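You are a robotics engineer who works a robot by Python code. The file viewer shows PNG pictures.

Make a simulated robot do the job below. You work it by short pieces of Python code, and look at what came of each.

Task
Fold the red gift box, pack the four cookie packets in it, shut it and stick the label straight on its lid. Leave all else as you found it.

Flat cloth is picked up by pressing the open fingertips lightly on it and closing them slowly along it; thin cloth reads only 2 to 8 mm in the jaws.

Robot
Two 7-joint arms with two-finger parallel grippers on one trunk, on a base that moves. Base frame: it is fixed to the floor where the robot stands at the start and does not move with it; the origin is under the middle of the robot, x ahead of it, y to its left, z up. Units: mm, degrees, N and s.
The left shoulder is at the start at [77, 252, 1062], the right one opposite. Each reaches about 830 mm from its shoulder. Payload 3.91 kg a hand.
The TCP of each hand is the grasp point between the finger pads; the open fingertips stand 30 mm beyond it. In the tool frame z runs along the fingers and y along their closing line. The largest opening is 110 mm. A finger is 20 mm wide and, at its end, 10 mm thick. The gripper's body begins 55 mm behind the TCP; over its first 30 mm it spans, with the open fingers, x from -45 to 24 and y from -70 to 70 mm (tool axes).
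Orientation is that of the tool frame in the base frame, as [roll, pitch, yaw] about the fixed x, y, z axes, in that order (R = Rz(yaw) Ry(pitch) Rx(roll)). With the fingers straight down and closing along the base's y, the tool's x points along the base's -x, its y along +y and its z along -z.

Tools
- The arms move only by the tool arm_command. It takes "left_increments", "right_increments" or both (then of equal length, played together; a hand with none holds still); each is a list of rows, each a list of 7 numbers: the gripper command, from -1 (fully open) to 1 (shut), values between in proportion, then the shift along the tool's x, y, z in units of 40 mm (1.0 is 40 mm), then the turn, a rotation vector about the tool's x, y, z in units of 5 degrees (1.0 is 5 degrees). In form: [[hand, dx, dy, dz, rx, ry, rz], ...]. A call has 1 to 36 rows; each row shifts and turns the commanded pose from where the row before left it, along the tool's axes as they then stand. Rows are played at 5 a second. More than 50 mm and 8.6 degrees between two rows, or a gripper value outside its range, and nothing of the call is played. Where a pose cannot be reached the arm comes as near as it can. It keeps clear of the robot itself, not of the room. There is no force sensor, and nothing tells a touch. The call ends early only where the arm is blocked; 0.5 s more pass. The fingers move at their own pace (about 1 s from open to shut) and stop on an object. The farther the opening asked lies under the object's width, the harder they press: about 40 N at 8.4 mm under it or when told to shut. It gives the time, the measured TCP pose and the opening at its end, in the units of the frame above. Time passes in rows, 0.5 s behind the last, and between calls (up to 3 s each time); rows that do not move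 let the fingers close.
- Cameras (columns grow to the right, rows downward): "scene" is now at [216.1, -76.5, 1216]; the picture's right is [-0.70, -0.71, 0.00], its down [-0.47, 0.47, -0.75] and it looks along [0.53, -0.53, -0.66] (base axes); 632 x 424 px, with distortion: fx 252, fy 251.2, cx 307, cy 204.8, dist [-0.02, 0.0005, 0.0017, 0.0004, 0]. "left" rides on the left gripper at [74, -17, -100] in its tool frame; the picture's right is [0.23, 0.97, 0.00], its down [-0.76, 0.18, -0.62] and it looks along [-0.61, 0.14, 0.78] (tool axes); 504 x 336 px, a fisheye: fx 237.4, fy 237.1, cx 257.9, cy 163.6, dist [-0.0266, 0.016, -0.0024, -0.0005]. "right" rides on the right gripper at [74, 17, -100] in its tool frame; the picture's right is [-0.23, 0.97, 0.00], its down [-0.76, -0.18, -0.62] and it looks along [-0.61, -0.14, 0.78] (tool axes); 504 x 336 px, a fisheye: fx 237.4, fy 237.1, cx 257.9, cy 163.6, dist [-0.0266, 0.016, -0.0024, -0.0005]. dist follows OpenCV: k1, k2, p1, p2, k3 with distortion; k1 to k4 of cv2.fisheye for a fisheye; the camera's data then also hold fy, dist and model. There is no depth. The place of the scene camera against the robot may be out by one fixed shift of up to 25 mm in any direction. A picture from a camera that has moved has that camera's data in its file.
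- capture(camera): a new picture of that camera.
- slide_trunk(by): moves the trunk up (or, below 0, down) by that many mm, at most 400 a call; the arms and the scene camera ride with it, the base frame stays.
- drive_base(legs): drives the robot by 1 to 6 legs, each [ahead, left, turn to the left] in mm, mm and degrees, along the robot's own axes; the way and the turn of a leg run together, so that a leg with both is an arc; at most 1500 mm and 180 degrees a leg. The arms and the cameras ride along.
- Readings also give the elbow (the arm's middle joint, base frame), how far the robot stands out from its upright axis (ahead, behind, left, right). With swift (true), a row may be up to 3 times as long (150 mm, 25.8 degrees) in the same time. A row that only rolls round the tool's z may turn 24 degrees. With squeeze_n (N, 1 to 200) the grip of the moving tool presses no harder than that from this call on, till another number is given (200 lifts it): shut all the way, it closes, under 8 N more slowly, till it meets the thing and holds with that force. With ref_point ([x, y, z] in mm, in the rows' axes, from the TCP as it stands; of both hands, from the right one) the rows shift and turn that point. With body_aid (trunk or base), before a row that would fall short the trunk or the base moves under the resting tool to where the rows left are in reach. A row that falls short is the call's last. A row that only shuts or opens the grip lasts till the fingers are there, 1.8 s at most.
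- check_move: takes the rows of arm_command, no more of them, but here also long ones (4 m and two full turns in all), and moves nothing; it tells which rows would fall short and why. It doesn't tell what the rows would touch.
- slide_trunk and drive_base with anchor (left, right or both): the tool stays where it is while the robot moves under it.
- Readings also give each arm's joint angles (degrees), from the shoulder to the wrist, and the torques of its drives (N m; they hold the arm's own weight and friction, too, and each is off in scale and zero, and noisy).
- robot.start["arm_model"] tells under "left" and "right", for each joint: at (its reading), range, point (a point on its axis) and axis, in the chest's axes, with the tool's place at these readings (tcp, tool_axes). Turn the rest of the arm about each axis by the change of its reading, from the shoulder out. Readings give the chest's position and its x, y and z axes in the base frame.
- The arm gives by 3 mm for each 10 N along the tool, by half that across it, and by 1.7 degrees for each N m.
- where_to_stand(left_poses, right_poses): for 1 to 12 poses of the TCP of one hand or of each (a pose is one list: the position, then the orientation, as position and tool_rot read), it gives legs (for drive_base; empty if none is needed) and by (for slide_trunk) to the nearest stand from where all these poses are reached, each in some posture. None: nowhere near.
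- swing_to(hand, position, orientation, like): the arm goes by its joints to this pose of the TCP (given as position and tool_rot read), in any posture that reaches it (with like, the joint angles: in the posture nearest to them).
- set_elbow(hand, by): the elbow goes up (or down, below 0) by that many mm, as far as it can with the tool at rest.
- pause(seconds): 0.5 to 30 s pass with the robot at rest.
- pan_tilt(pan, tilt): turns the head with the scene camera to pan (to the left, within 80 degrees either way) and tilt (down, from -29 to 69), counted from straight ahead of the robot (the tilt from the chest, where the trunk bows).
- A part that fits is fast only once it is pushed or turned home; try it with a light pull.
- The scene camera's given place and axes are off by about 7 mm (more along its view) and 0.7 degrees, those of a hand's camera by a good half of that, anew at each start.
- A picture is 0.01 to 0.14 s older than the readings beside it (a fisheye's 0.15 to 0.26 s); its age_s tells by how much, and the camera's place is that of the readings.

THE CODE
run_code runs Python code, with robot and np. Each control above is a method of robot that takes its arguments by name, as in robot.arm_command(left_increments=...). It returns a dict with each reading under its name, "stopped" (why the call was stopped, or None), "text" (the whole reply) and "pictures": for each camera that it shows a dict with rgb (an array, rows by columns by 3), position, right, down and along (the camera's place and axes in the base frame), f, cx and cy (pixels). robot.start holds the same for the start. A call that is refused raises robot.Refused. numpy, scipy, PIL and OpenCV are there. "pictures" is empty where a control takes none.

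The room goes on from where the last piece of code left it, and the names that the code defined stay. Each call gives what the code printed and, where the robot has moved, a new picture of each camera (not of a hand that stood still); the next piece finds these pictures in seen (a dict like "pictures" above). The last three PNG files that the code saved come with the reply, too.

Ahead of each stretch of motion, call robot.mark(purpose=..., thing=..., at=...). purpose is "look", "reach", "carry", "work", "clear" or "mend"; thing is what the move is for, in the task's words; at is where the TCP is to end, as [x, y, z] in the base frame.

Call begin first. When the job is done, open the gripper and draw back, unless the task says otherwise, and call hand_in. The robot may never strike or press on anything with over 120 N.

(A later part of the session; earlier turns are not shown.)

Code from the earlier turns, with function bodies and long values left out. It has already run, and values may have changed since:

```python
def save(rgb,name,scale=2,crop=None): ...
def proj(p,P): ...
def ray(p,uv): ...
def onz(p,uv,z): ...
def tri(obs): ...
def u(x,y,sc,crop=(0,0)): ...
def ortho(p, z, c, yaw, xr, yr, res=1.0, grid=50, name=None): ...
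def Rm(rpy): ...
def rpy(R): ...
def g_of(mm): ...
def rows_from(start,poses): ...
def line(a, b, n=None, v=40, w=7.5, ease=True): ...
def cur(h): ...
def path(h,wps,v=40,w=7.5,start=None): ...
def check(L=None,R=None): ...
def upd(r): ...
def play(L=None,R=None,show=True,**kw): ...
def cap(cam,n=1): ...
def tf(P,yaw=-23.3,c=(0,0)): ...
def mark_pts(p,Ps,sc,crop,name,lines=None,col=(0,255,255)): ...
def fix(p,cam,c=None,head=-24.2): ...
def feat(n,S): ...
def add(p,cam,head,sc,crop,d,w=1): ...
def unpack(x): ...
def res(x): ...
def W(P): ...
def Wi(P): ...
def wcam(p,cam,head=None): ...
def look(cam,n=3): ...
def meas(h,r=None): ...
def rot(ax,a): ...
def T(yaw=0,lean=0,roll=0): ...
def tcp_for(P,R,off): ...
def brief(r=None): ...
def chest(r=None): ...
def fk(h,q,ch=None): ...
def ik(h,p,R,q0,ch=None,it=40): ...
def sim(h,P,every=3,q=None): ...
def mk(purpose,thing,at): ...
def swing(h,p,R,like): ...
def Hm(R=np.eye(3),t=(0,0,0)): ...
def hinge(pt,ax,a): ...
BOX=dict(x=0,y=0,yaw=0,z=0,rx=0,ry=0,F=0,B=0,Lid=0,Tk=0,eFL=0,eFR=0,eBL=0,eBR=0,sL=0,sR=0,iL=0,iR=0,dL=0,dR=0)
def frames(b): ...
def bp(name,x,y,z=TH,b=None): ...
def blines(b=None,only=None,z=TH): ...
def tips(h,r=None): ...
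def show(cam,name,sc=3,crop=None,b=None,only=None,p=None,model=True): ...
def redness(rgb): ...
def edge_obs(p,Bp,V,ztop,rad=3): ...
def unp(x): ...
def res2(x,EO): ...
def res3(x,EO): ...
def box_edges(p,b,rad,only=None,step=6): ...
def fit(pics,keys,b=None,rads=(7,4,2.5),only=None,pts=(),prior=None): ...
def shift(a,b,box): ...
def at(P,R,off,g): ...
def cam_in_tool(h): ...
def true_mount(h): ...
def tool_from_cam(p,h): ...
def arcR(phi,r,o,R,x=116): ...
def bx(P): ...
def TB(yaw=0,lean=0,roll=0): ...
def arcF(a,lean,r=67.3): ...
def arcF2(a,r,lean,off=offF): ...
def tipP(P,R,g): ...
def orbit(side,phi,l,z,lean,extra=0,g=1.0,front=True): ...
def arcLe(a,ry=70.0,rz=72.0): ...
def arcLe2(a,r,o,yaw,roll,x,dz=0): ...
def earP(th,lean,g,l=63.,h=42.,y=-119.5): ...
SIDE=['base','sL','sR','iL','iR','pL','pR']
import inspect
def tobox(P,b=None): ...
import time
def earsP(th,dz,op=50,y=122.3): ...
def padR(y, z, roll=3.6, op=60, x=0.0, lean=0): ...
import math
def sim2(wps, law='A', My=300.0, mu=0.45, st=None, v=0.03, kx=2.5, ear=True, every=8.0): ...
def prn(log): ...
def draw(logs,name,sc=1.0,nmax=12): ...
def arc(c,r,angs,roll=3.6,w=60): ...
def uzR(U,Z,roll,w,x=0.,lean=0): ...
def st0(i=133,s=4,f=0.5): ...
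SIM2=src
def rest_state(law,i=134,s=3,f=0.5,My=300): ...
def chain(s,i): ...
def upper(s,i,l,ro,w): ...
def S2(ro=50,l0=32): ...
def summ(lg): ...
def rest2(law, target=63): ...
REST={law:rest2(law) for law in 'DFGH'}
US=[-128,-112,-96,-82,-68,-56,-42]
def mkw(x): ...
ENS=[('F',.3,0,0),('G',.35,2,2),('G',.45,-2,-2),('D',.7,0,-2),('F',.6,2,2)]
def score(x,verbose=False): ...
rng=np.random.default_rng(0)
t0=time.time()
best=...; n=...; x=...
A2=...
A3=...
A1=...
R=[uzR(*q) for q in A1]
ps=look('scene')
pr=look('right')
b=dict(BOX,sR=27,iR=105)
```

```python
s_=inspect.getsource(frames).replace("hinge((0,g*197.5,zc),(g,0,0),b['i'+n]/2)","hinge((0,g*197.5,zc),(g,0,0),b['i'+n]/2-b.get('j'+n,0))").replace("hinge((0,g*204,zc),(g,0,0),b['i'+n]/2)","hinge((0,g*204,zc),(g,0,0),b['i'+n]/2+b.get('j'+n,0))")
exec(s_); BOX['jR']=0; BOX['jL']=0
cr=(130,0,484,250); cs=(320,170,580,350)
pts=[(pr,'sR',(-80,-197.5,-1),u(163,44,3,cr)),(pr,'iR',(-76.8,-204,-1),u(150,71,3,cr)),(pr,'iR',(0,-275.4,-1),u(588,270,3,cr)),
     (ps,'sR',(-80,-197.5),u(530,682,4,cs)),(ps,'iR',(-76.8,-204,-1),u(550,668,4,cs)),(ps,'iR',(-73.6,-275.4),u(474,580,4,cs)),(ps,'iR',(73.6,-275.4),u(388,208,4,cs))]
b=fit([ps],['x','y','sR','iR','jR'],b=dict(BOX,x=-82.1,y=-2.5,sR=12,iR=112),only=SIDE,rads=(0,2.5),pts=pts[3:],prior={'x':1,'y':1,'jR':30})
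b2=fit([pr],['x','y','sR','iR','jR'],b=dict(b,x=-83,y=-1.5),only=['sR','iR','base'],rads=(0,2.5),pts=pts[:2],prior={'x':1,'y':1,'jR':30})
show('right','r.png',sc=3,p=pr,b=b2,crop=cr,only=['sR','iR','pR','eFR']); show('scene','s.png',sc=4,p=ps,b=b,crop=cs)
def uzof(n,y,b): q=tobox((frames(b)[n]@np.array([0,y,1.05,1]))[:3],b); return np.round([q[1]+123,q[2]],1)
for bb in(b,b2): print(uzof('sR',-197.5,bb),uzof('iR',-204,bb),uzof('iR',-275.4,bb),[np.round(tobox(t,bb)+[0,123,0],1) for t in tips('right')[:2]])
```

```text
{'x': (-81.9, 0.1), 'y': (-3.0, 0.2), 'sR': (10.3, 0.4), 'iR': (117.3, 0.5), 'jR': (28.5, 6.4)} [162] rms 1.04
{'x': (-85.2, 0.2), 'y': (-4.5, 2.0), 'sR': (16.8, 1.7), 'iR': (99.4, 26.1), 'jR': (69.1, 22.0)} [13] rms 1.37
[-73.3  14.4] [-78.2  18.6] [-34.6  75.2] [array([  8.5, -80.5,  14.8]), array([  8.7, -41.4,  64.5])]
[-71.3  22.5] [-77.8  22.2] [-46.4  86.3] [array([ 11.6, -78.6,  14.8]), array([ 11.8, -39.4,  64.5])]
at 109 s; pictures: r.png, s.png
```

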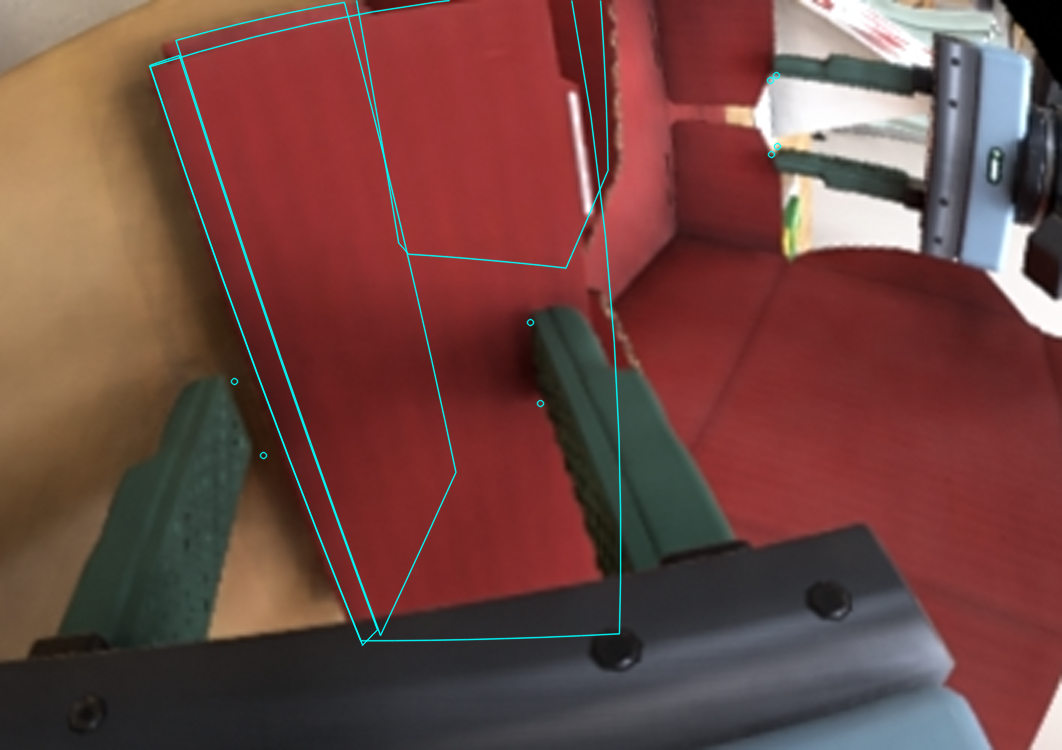

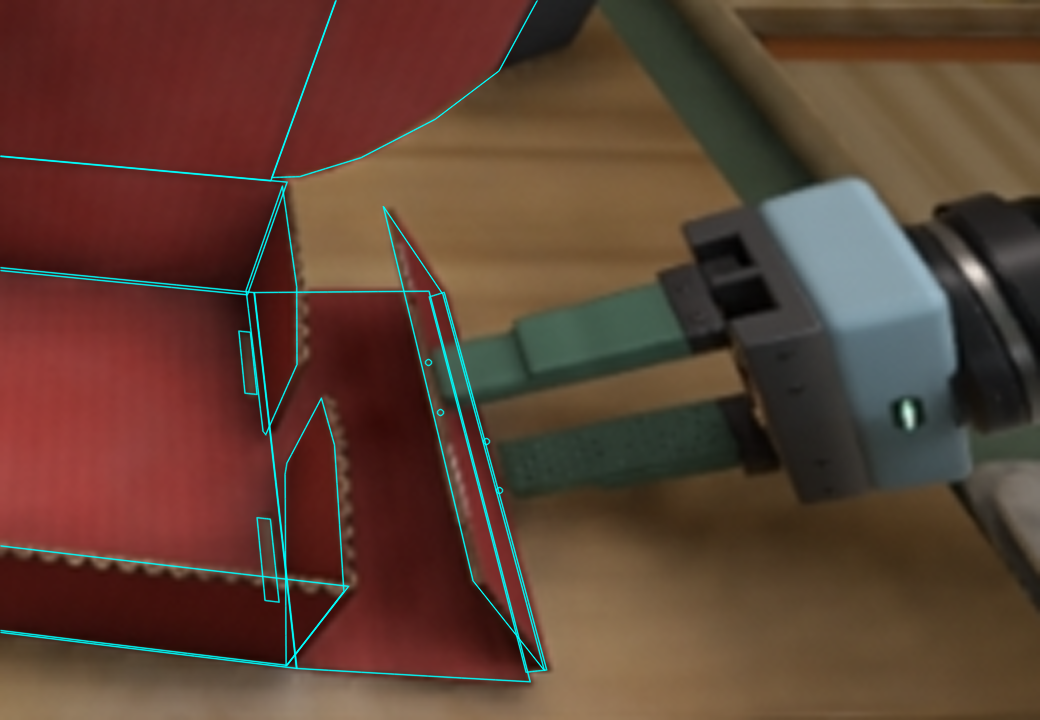

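```python
src=SIM2.replace("every=8.):","every=8.,kb=1.):").replace("if th[0]>1.6:","M[0]*=kb\n            if th[0]>1.6:"); SIM3=src; exec(src)
A2=[(-80,11.5,53,64),(-74,11.5,53,64),(-68,13,53,64),(-62,19,52,60),(-56,28,50,60),(-49,36,48.5,60),(-42,43,47,60),(-32,50.5,45.5,60),(-22,56,44,60),(-11,59,40,60),(0,60,35,60)]
logs=[]
for law,mu,kb in[('F',.45,2.2),('G',.3,1.4),('F',.2,1.2)]:
    st,e=rest_state(law,i=130,f=0.3)
    lg,st=sim2(A1[2:]+A2+A3,law,mu=mu,st=st,kb=kb,My=220); prn([e for e in lg if e['k']>=8]); logs.append([e for e in lg if e['k']>=8]); print()
draw(logs[:1],'sim.png',nmax=24)
```

```text
8 hand -83 14 r52 w64 s 9 i 52+66 tip -33 76 f -1.7 0.4 c2/2@67:1.6
9 hand -81 12 r53 w64 s 9 i 53+67 tip -32 74 f -2.0 0.7 c2/2@57:2.0
10 hand -75 12 r53 w64 s 9 i 55+69 tip -28 71 f -2.2 0.7 c2/2@60:2.1
11 hand -69 13 r53 w64 s 12 i 56+70 tip -22 71 f -3.1 0.5 v0/0@74:0.9 c2/2@61:2.2
12 hand -64 19 r52 w60 s 19 i 54+70 tip -15 74 f -4.8 0.2 v0/0@74:4.4 c2/2@57:2.3
13 hand -58 28 r50 w60 s 28 i 52+67 tip -7 81 f -5.1 -0.4 v0/0@74:3.8 c2/2@57:1.9
14 hand -51 36 r48 w60 s 36 i 50+64 tip 2 87 f -4.6 -0.3 v0/0@74:3.1 c2/2@57:1.7
15 hand -44 43 r47 w60 s 44 i 46+62 tip 10 92 f -5.0 -1.1 c0/0@61:5.4 c2/2@57:1.5
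16 hand -34 50 r46 w60 s 56 i 41+57 tip 24 100 f -5.5 -0.1 c0/0@60:5.3 c2/2@54:1.1
17 hand -24 56 r44 w60 s 67 i 37+53 tip 37 105 f -6.0 -0.5 c0/0@60:6.0 c2/2@51:0.7
18 hand -14 59 r40 w60 s 77 i 33+49 tip 53 104 f -7.3 0.8 c0/0@60:7.1 c2/2@50:0.5
19 hand -3 61 r35 w60 s 87 i 31+47 tip 69 100 f -8.2 2.1 c0/0@60:8.1 c2/2@48:0.2
20 hand -2 61 r28 w61 s 89 i 34+49 tip 72 91 f -7.6 2.3 c0/0@60:7.2 c2/2@51:0.6
21 hand -2 61 r21 w61 s 89 i 38+53 tip 74 82 f -7.3 2.4 c0/0@60:6.8 c2/2@53:0.9
22 hand -2 60 r14 w61 s 89 i 42+56 tip 74 72 f -7.1 4.2 c0/0@59:6.6 c2/2@55:1.3
23 hand -2 58 r7 w61 s 89 i 46+60 tip 72 61 f -6.9 4.6 c0/0@57:6.6 c2/2@57:1.6
24 hand -1 56 r0 w56 s 90 i 50+67 tip 68 48 f -5.8 5.1 v0/0@74:5.5 c0/0@55:2.2 c2/2@56:2.3
25 hand -1 49 r0 w49 s 90 i 55+71 tip 63 37 f -5.8 5.1 c0/0@48:1.7 v1/0@74:3.3 c1/0@73:3.2 c2/2@52:2.6
26 hand -1 44 r0 w42 s 90 i 60+76 tip 55 28 f -5.4 5.3 c0/0@43:1.3 v1/0@74:4.2 c1/0@68:3.5 c2/2@50:3.5
27 hand -1 37 r0 w34 s 90 i 68+80 tip 44 18 f -5.4 5.4 c0/0@36:1.0 v1/0@74:4.8 c1/0@61:3.4 c2/2@50:3.9
28 hand -1 30 r0 w25 s 90 i 79+82 tip 30 10 f -5.3 6.8 c0/0@29:0.9 v1/0@74:4.6 c1/0@54:2.9 c2/2@50:4.0
29 hand -1 23 r0 w16 s 90 i 86+86 tip 17 5 f -5.3 6.4 c0/0@22:0.7 v1/0@74:5.3 c1/0@47:2.9 c2/2@54:4.0
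30 hand -1 18 r0 w8 s 90 i 92+89 tip 6 4 f -5.7 7.1 c0/0@17:0.8 v1/0@74:8.7 c1/0@42:4.2 c2/2@57:2.1 v3/1@6:3.3 c3/2@32:2.6

8 hand -83 14 r52 w64 s 12 i 39+78 tip -33 77 f -2.8 1.1 c2/2@55:2.2 c2/2@65:0.7
9 hand -81 12 r53 w64 s 11 i 39+79 tip -31 75 f -3.0 1.3 c2/2@55:3.1
10 hand -75 12 r53 w64 s 10 i 41+82 tip -28 71 f -3.0 1.5 c2/2@59:3.2
11 hand -69 13 r53 w64 s 13 i 42+84 tip -23 70 f -3.4 1.3 v0/0@74:0.7 c2/2@62:3.2
12 hand -64 19 r52 w60 s 19 i 40+84 tip -16 73 f -4.6 0.9 v0/0@74:4.0 c2/2@59:3.4
13 hand -58 28 r50 w60 s 28 i 39+81 tip -8 80 f -4.4 0.7 v0/0@74:3.6 c2/2@59:3.0
14 hand -51 36 r48 w60 s 37 i 37+77 tip 1 87 f -3.9 0.7 v0/0@74:3.1 c2/2@59:2.7
15 hand -44 43 r47 w60 s 45 i 35+74 tip 9 92 f -4.3 0.1 c0/0@61:4.4 c2/2@58:2.4
16 hand -34 51 r46 w60 s 57 i 32+67 tip 24 99 f -4.4 0.4 c0/0@60:4.4 c2/2@55:2.0
17 hand -24 56 r44 w60 s 67 i 28+61 tip 38 104 f -4.3 -0.0 c0/0@60:4.4 c2/2@52:1.5
18 hand -13 59 r40 w60 s 78 i 26+57 tip 54 104 f -4.7 1.0 c0/0@60:4.6 c2/2@50:1.2
19 hand -2 60 r35 w60 s 89 i 23+53 tip 70 100 f -4.9 1.6 c0/0@59:4.9 c2/2@48:0.9
20 hand -1 61 r28 w61 s 90 i 26+56 tip 74 91 f -4.1 1.7 c0/0@59:3.5 c2/2@51:1.3
21 hand -0 61 r21 w61 s 90 i 29+61 tip 75 81 f -3.7 1.8 c0/0@59:3.2 c2/2@53:1.7
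22 hand -0 60 r14 w61 s 91 i 32+66 tip 75 72 f -3.3 3.1 c0/0@59:3.0 c2/2@55:2.1
23 hand -0 58 r7 w61 s 91 i 35+71 tip 73 61 f -3.0 3.5 c0/0@57:3.0 c2/2@58:2.4
24 hand -0 55 r0 w56 s 90 i 38+79 tip 68 48 f -3.2 4.2 v0/0@74:1.2 c0/0@54:4.5 c2/2@57:3.3
25 hand -0 49 r0 w49 s 90 i 41+85 tip 62 38 f -3.4 4.6 c0/0@48:5.2 v1/0@74:0.7 c1/0@73:0.9 c2/2@54:4.0
26 hand -1 43 r0 w42 s 90 i 47+88 tip 55 28 f -3.8 4.6 c0/0@42:5.1 v1/0@74:1.0 c1/0@67:1.9 c2/2@51:4.5
27 hand -1 36 r0 w34 s 90 i 59+89 tip 44 18 f -4.2 4.2 c0/0@35:4.5 v1/0@74:1.6 c1/0@60:2.6 c2/2@51:4.6
28 hand -1 30 r0 w25 s 90 i 73+87 tip 30 10 f -4.4 5.2 c0/0@29:4.0 v1/0@74:1.5 c1/0@54:2.6 c2/2@51:4.4
29 hand -1 22 r0 w16 s 90 i 83+89 tip 17 6 f -4.7 4.4 c0/0@21:3.4 v1/0@74:2.3 c1/0@46:2.9 c2/2@55:4.2
30 hand -1 17 r0 w8 s 90 i 91+89 tip 6 4 f -5.3 5.1 c0/0@16:2.7 v1/0@74:7.6 c1/0@41:4.8 c2/2@58:2.2 v3/1@6:4.4 c3/2@33:3.2

8 hand -83 14 r52 w64 s 12 i 51+66 tip -31 78 f -1.8 0.9 c2/2@54:1.8 c2/2@64:0.2
9 hand -81 12 r53 w64 s 11 i 52+67 tip -30 76 f -1.9 1.0 c2/2@54:2.1
10 hand -75 12 r53 w64 s 10 i 55+69 tip -26 72 f -1.8 1.2 c2/2@58:2.2
11 hand -69 13 r53 w64 s 13 i 56+70 tip -22 71 f -2.1 1.1 v0/0@74:0.5 c2/2@61:2.2
12 hand -63 19 r52 w60 s 20 i 54+70 tip -14 74 f -2.5 0.8 v0/0@74:2.0 c2/2@57:2.3
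13 hand -57 28 r50 w60 s 28 i 52+67 tip -6 81 f -2.6 0.4 v0/0@74:1.6 c2/2@57:1.9
14 hand -50 36 r48 w60 s 37 i 50+64 tip 3 87 f -2.3 0.4 v0/0@74:1.5 c2/2@57:1.7
15 hand -43 43 r47 w60 s 45 i 46+62 tip 11 93 f -2.6 -0.1 c0/0@60:2.6 c2/2@57:1.5
16 hand -33 50 r46 w60 s 57 i 41+57 tip 26 100 f -2.5 -0.3 c0/0@59:2.6 c2/2@54:1.1
17 hand -23 56 r44 w60 s 68 i 37+52 tip 39 104 f -2.8 -1.2 c0/0@59:3.2 c2/2@51:0.6
18 hand -13 59 r40 w60 s 79 i 33+49 tip 55 104 f -3.9 -0.5 c0/0@59:3.9 c2/2@49:0.4
19 hand -2 60 r35 w60 s 89 i 30+46 tip 71 100 f -4.7 -0.0 c0/0@59:4.6 c2/2@47:0.2
20 hand -1 60 r28 w61 s 90 i 33+49 tip 75 91 f -4.2 0.1 c0/0@59:3.9 c2/2@50:0.6
21 hand -1 60 r21 w61 s 90 i 37+52 tip 76 81 f -3.8 0.2 c0/0@59:3.6 c2/2@52:0.9
22 hand -0 60 r14 w61 s 90 i 41+56 tip 76 71 f -3.5 2.0 c0/0@59:3.5 c2/2@54:1.2
23 hand -0 58 r7 w61 s 91 i 45+60 tip 74 60 f -3.3 2.3 c0/0@57:3.5 c2/2@57:1.6
24 hand -0 55 r0 w56 s 90 i 51+66 tip 69 47 f -3.4 2.8 v0/0@74:0.8 c0/0@54:4.1 c2/2@56:2.2
25 hand -0 49 r0 w49 s 90 i 55+71 tip 63 37 f -3.6 3.1 c0/0@48:4.7 v1/0@74:0.3 c1/0@73:0.6 c2/2@52:2.8
26 hand -1 43 r0 w42 s 90 i 60+76 tip 55 27 f -3.8 3.2 c0/0@42:4.9 v1/0@74:0.4 c1/0@67:1.5 c2/2@50:3.4
27 hand -1 36 r0 w34 s 90 i 69+79 tip 44 17 f -4.1 3.5 c0/0@35:4.6 v1/0@74:0.6 c1/0@60:2.1 c2/2@50:3.8
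28 hand -1 29 r0 w25 s 90 i 78+83 tip 30 10 f -4.4 3.7 c0/0@28:4.3 v1/0@74:1.1 c1/0@53:2.5 c2/2@51:4.0
29 hand -1 22 r0 w16 s 90 i 85+87 tip 17 5 f -4.6 3.1 c0/0@21:3.8 v1/0@74:1.8 c1/0@46:2.9 c2/2@55:4.0
30 hand -1 17 r0 w8 s 90 i 91+89 tip 6 4 f -5.0 3.8 c0/0@16:3.1 v1/0@74:7.3 c1/0@41:4.9 c2/2@58:2.2 v3/1@6:4.7 c3/2@33:3.3
at 109 s; pictures: sim.png
```

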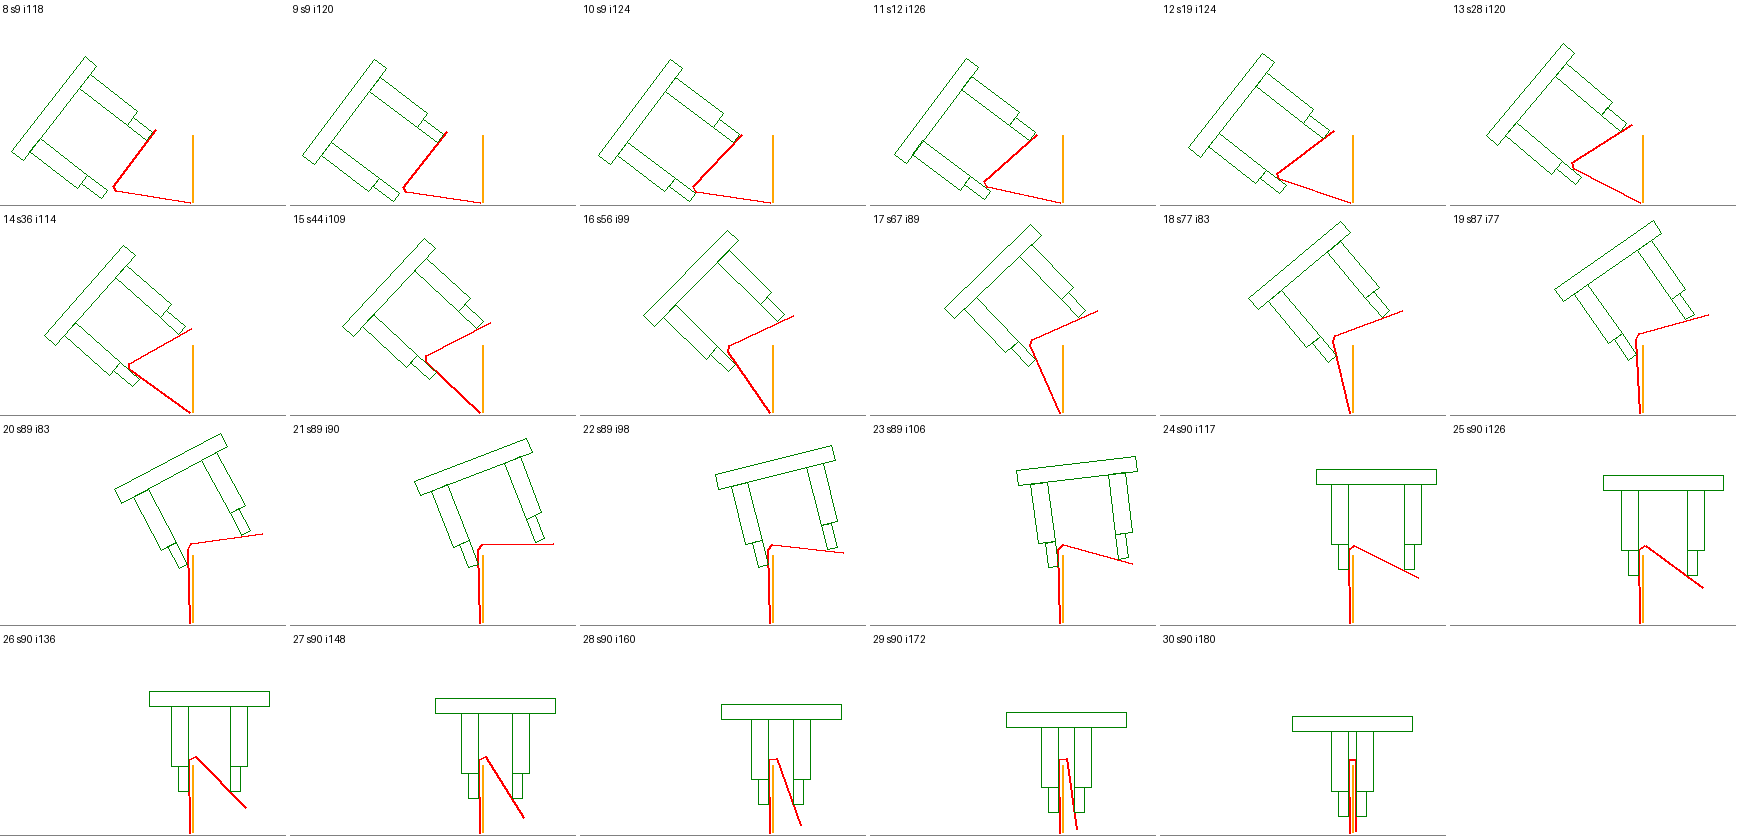

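```python
R=[uzR(*q) for q in A2[:6]]
mk('work','red gift box: right side wall',uzR(*A2[-1])[0])
r=play(None,R)
ps=look('scene'); pr=look('right')
b=dict(BOX,sR=36,iR=114,jR=20)
show('right','r.png',sc=3,p=pr,b=b,crop=(130,0,484,250),only=['sR','iR','pR','eFR']); show('scene','s.png',sc=4,p=ps,b=dict(b,x=-82.,y=-3),crop=(320,170,580,350))
```

```text
["right joints allow a turn about the tool's z of: [330.0, -40.0]"]
left pos [-67.5 116.   96.6] open 42.2 err [-1.2  0.4  9.1] [-0.1 -0.5  0.3] J [124.7, 34.0, -82.6, 111.0, -82.2, 98.2, -17.1] elb [-142.  409.  246.] tq [9.99, 0.12, 1.63, -0.43, -0.57, -0.5, -0.12]
right pos [-106.3 -175.5   78.6] open 60.2 err [-0.2 -0.9  0.3] [-0.1 -0.2 -0.3] J [121.1, 69.6, -93.4, 127.5, -65.4, 44.9, -128.0] elb [-319. -557.  220.] tq [11.28, -0.73, 7.45, 0.59, 0.4, -1.01, -0.06]
at 111 s; pictures: scene, right, r.png, s.png
```

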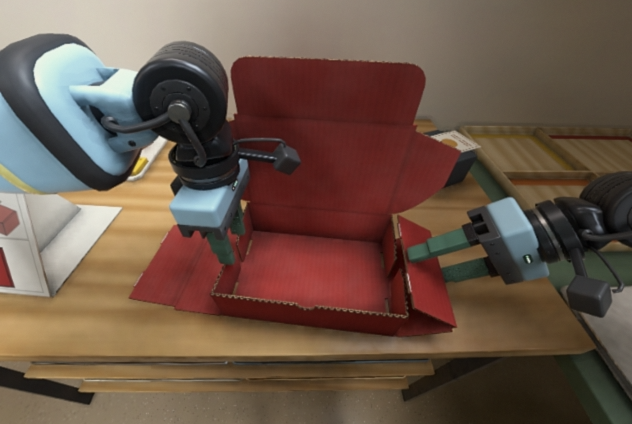

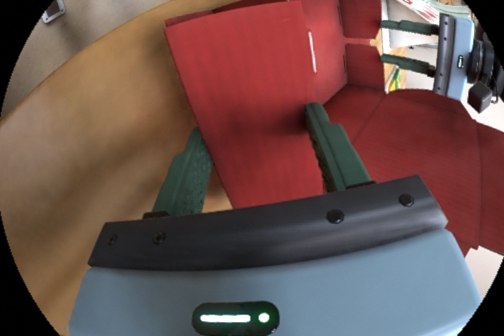

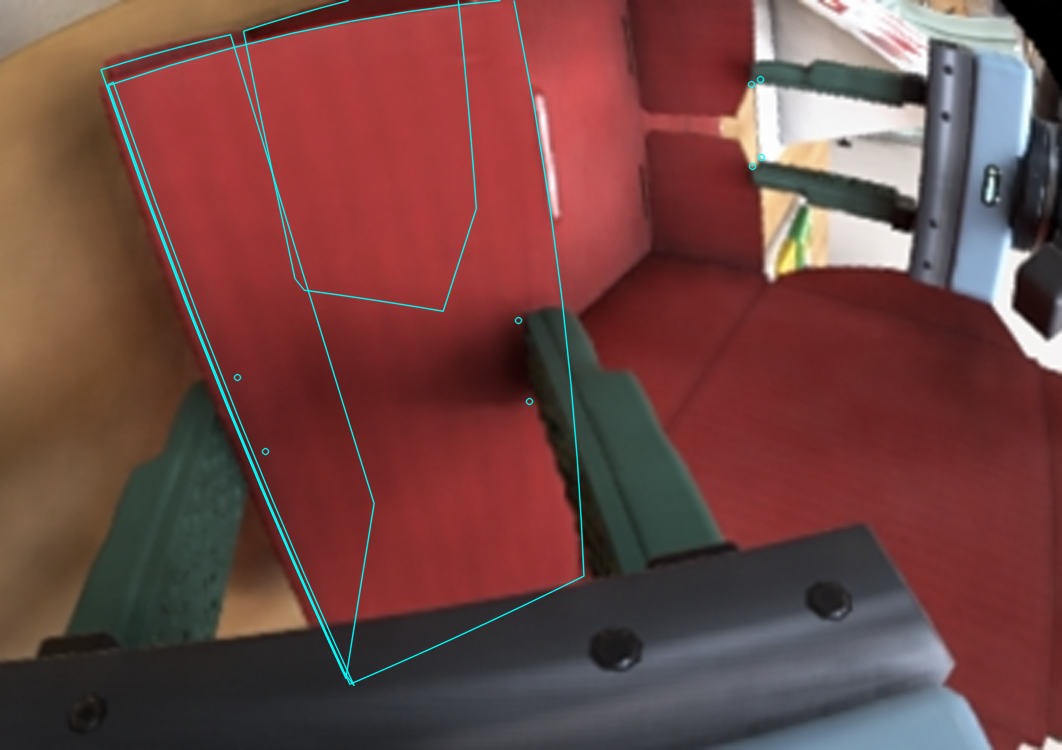

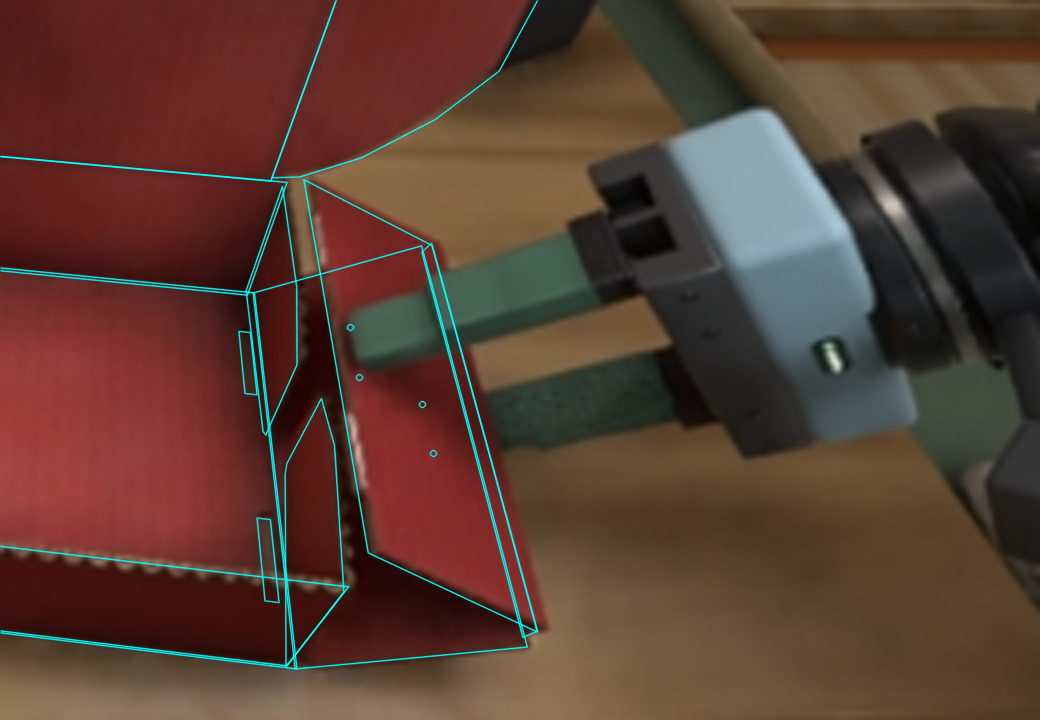

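```python
R=[uzR(*q) for q in A2[6:]+[(1,60,28,60)]]
r=play(None,R)
ps=look('scene'); pr=look('right')
b=dict(BOX,sR=89,iR=83,jR=10)
show('right','r.png',sc=3,p=pr,b=b,crop=(130,0,484,250),only=['sR','iR','pR','F','B']); show('scene','s.png',sc=4,p=ps,b=dict(b,x=-82.,y=-3),crop=(280,150,540,350))
```

```text
["right joints allow a turn about the tool's z of: [290.0, -70.0]"]
left pos [-67.4 115.9  96.5] open 42.0 err [-1.1  0.2  9. ] [-0.1 -0.7  0.2] J [124.8, 33.9, -82.6, 111.0, -82.2, 98.3, -17.0] elb [-144.  410.  242.] tq [8.98, 1.06, 1.05, -0.56, -0.63, -0.24, -0.19]
right pos [ -96.2 -110.5  101.5] open 60.1 err [ 1.3 -0.3  0.9] [-0.2  0.1 -0.1] J [134.9, 48.5, -96.7, 124.0, -76.2, 60.4, -100.5] elb [-225. -483.  276.] tq [14.78, -1.32, 7.49, -1.37, 0.06, -0.78, -0.03]
at 112 s; pictures: scene, right, r.png, s.png
```

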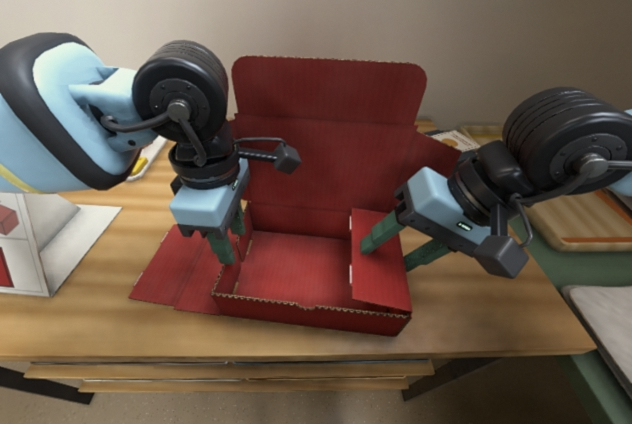

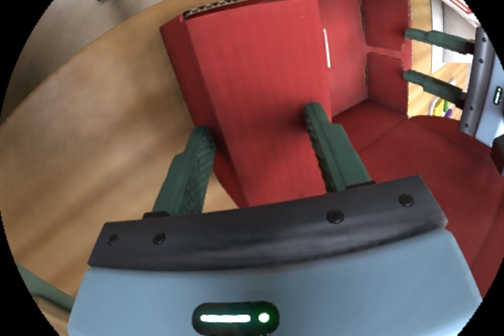

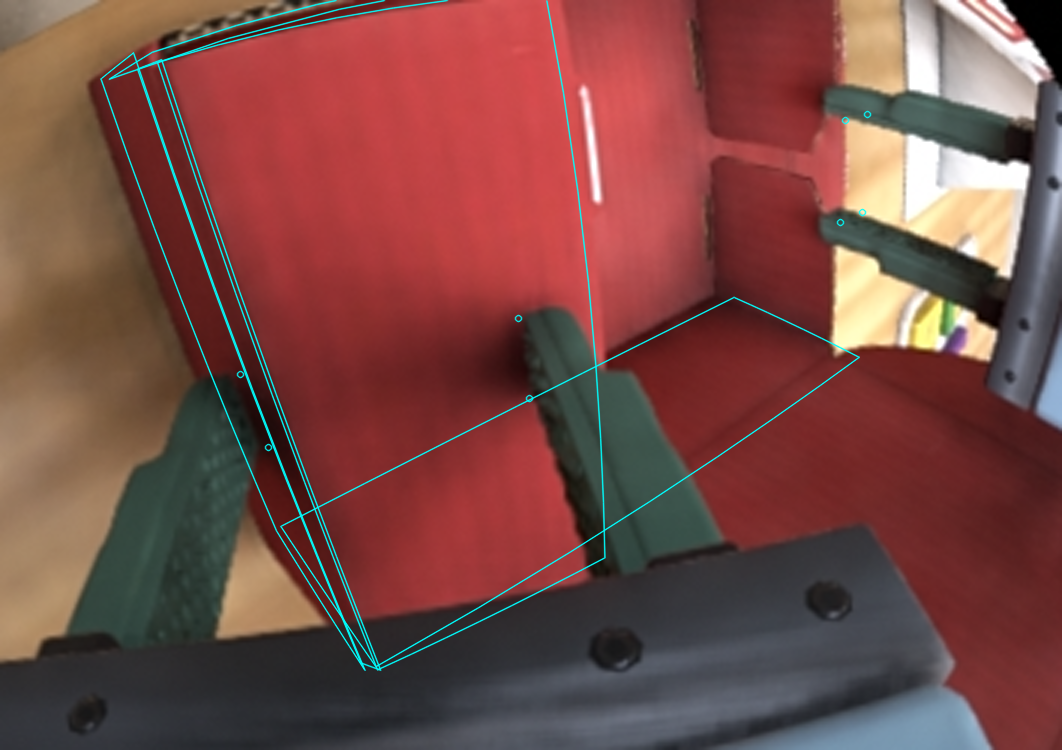

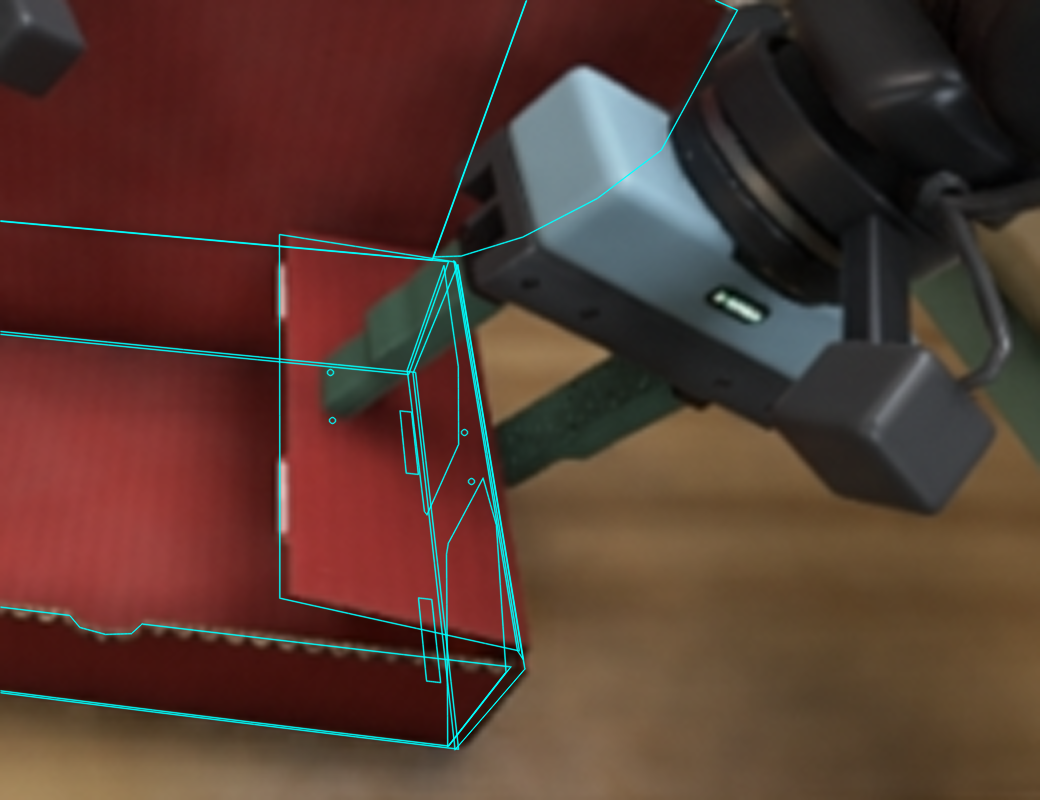

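```python
A3=[(1.5,60,21,60),(1.5,59,14,60),(1.5,57,7,60),(1.5,54,0,55),(1.5,48,0,49),(1.5,42,0,42)]
R=[uzR(*q) for q in A3]
mk('work','red gift box: right inner panel',uzR(1,16,0,8)[0])
r=play(None,R)
ps=look('scene'); pr=look('right'); pl=look('left')
b=dict(BOX,sR=90,iR=136,jR=10)
show('right','r.png',sc=3,p=pr,b=b,crop=(130,0,484,250),only=['sR','iR','pR','F','B']); show('scene','s.png',sc=4,p=ps,b=dict(b,x=-82.,y=-3),crop=(280,150,540,350),model=False)
```

```text
["right joints allow a turn about the tool's z of: [280.0, -80.0]"]
left pos [-67.1 115.9  96.3] open 41.9 err [-0.8  0.2  8.8] [-0.1 -0.7  0.2] J [124.1, 34.0, -82.9, 110.9, -82.7, 97.8, -17.2] elb [-143.  407.  246.] tq [9.28, 0.73, 1.56, -0.2, -0.43, -0.2, -0.2]
right pos [ -96.5 -101.2   71.6] open 42.3 err [-0.2 -0.1 -0.4] [0.1 0.1 0.2] J [139.2, 29.9, -104.0, 116.2, -78.3, 78.8, -90.9] elb [-170. -397.  315.] tq [15.29, 0.12, 6.85, -1.32, -0.03, -0.08, -0.11]
at 114 s; pictures: scene, right, r.png, s.png
```

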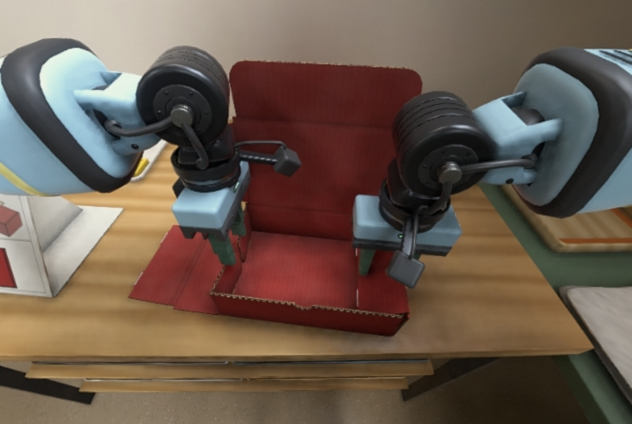

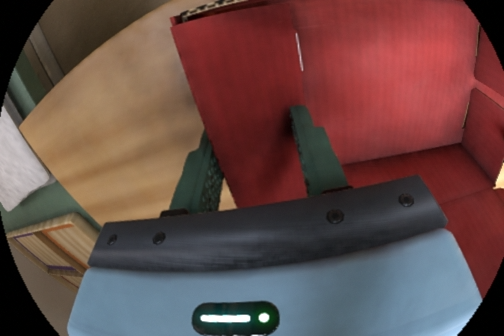

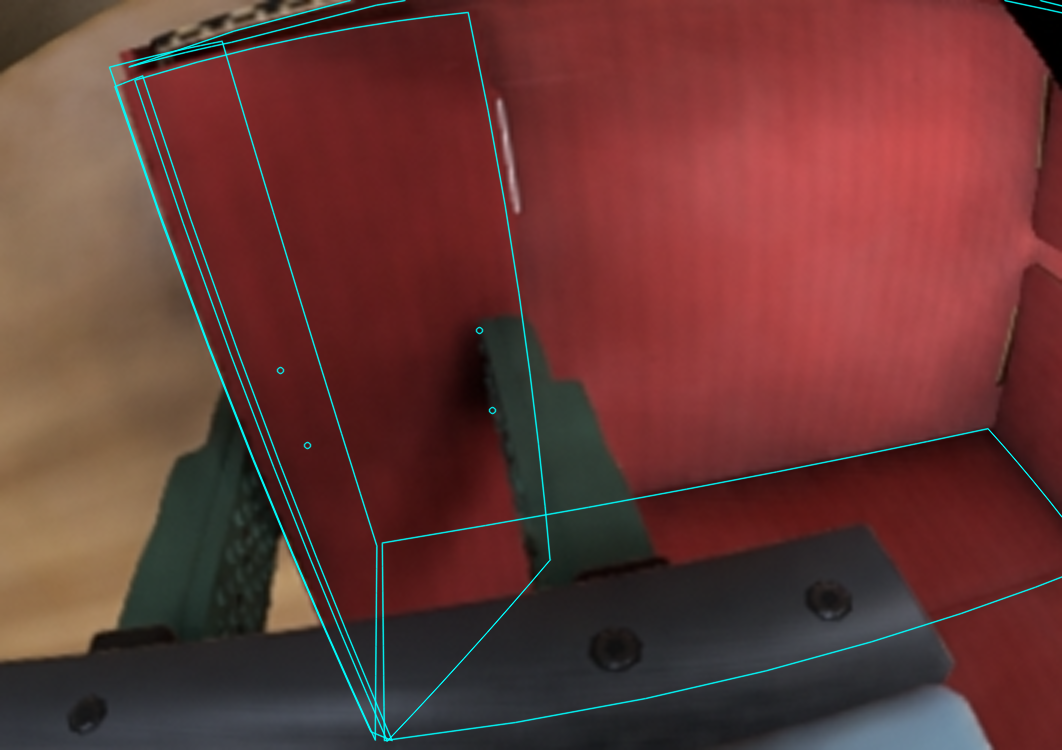

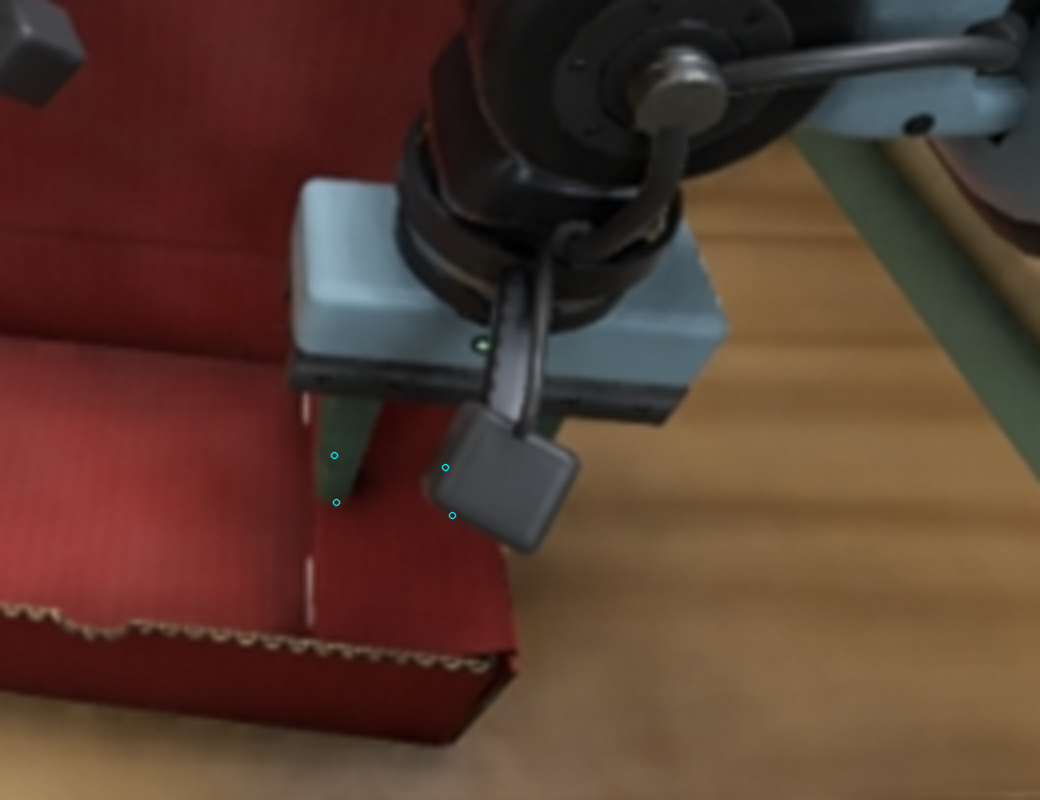

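```python
A4=[(1.5,35,0,34),(1.5,29,0,26),(1.5,24,0,19),(1.2,20,0,13),(1,17,0,9),(1,15,0,9)]
R=[uzR(*q) for q in A4]
r=play(None,R,squeeze_n=25)
ps=look('scene'); pr=look('right'); pl=look('left')
b=dict(BOX,sR=90,iR=180,jR=0)
show('right','r.png',sc=4,p=pr,b=b,crop=(150,0,400,200),model=False); show('scene','s.png',sc=6,p=ps,b=dict(b,x=-82.,y=-3),crop=(300,210,460,350),model=False)
```

```text
["right joints allow a turn about the tool's z of: [280.0, -80.0]"]
left pos [-65.  117.   96.8] open 43.4 err [1.4 1.3 9.3] [-0.1 -0.7  0.4] J [124.3, 34.0, -82.9, 111.0, -82.7, 97.9, -17.2] elb [-143.  402.  245.] tq [8.91, 0.15, 1.11, -0.11, -0.41, -0.23, -0.16]
right pos [ -97.  -115.6   46.3] open 10.9 err [1.5 2.4 1.3] [ 0.5 -0.2 -0. ] J [137.9, 32.2, -106.8, 118.0, -81.6, 76.2, -91.3] elb [-172. -407.  304.] tq [13.77, 1.29, 4.34, -1.02, -0.3, 0.95, -0.15]
at 115 s; pictures: scene, right, r.png, s.png
```

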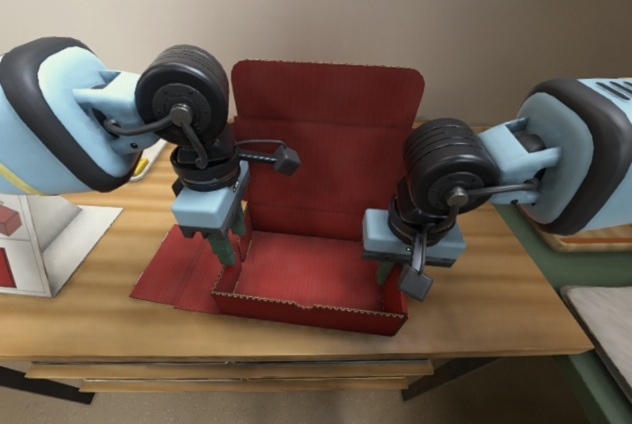

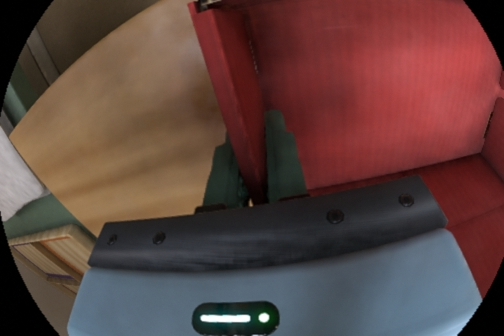

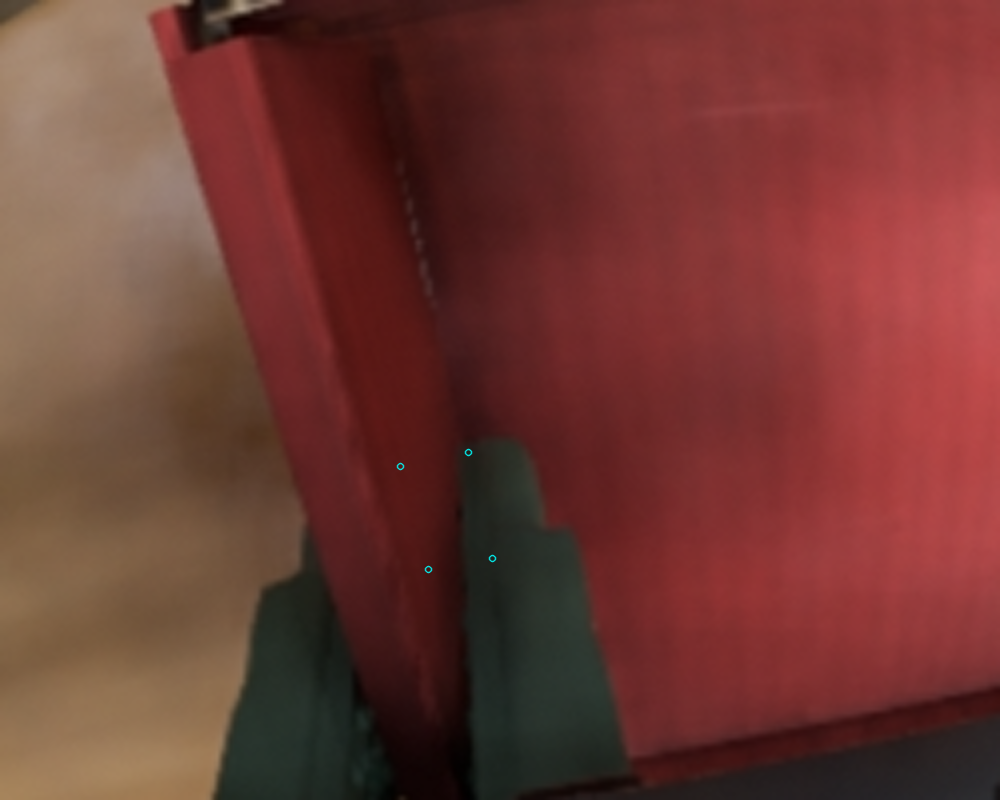

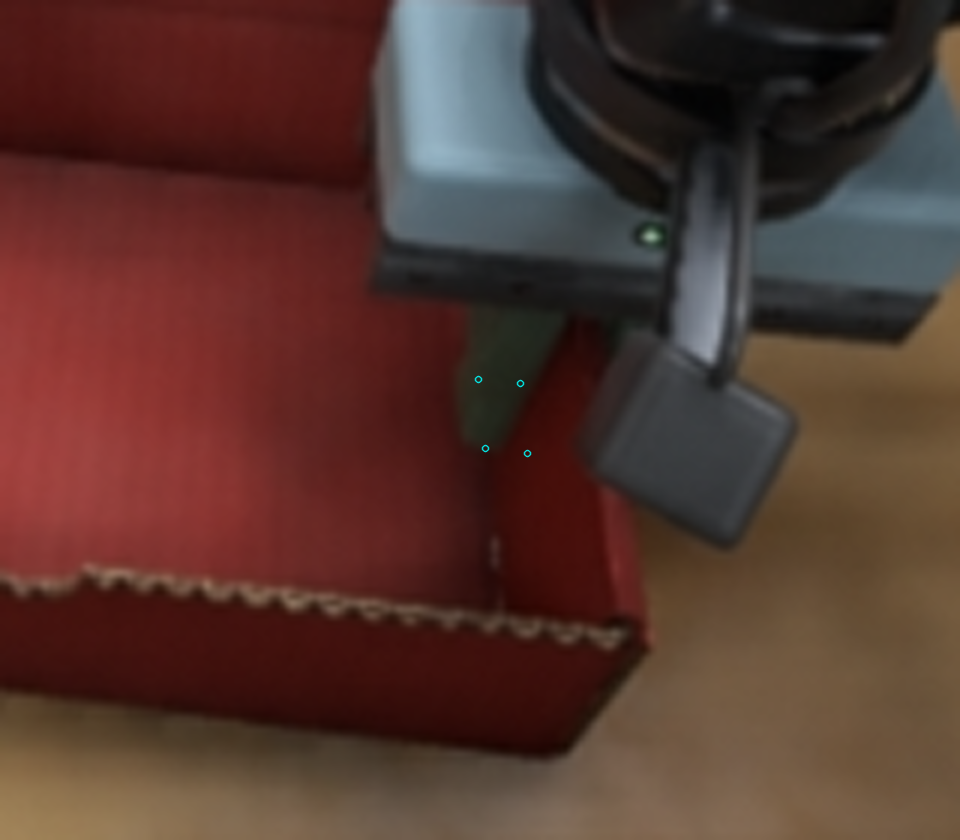

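```python
p,R_,g=cur('right')
R=[(p+[0,0,-0.5],R_,1.0),(p+[0,0,-1],R_,1.0),(p+[0,0,-1.5],R_,1.0),(p+[0,0,-1.5],R_,1.0)]
r=play(None,R)
ps=look('scene'); pr=look('right'); pl=look('left')
show('right','r.png',sc=4,p=pr,b=b,crop=(150,0,400,200),model=False); show('scene','s.png',sc=6,p=ps,b=dict(b,x=-82.,y=-3),crop=(300,210,460,350),model=False)
```

```text
["right joints allow a turn about the tool's z of: [280.0, -80.0]"]
left pos [-65.  117.   96.7] open 42.8 err [1.4 1.3 9.2] [-0.1 -0.7  0.4] J [124.3, 34.0, -82.9, 110.9, -82.7, 97.9, -17.2] elb [-143.  402.  245.] tq [9.54, -0.07, 0.98, 0.43, -0.24, -0.31, -0.11]
right pos [ -98.9 -117.    46.5] open 8.4 err [-0.4  1.   3. ] [-0.2 -0.1 -0.4] J [137.9, 32.0, -107.0, 117.9, -81.6, 76.6, -90.8] elb [-171. -407.  304.] tq [13.15, -0.45, 4.64, -0.96, -0.13, -0.08, -0.15]
at 117 s; pictures: scene, r.png, s.png
```

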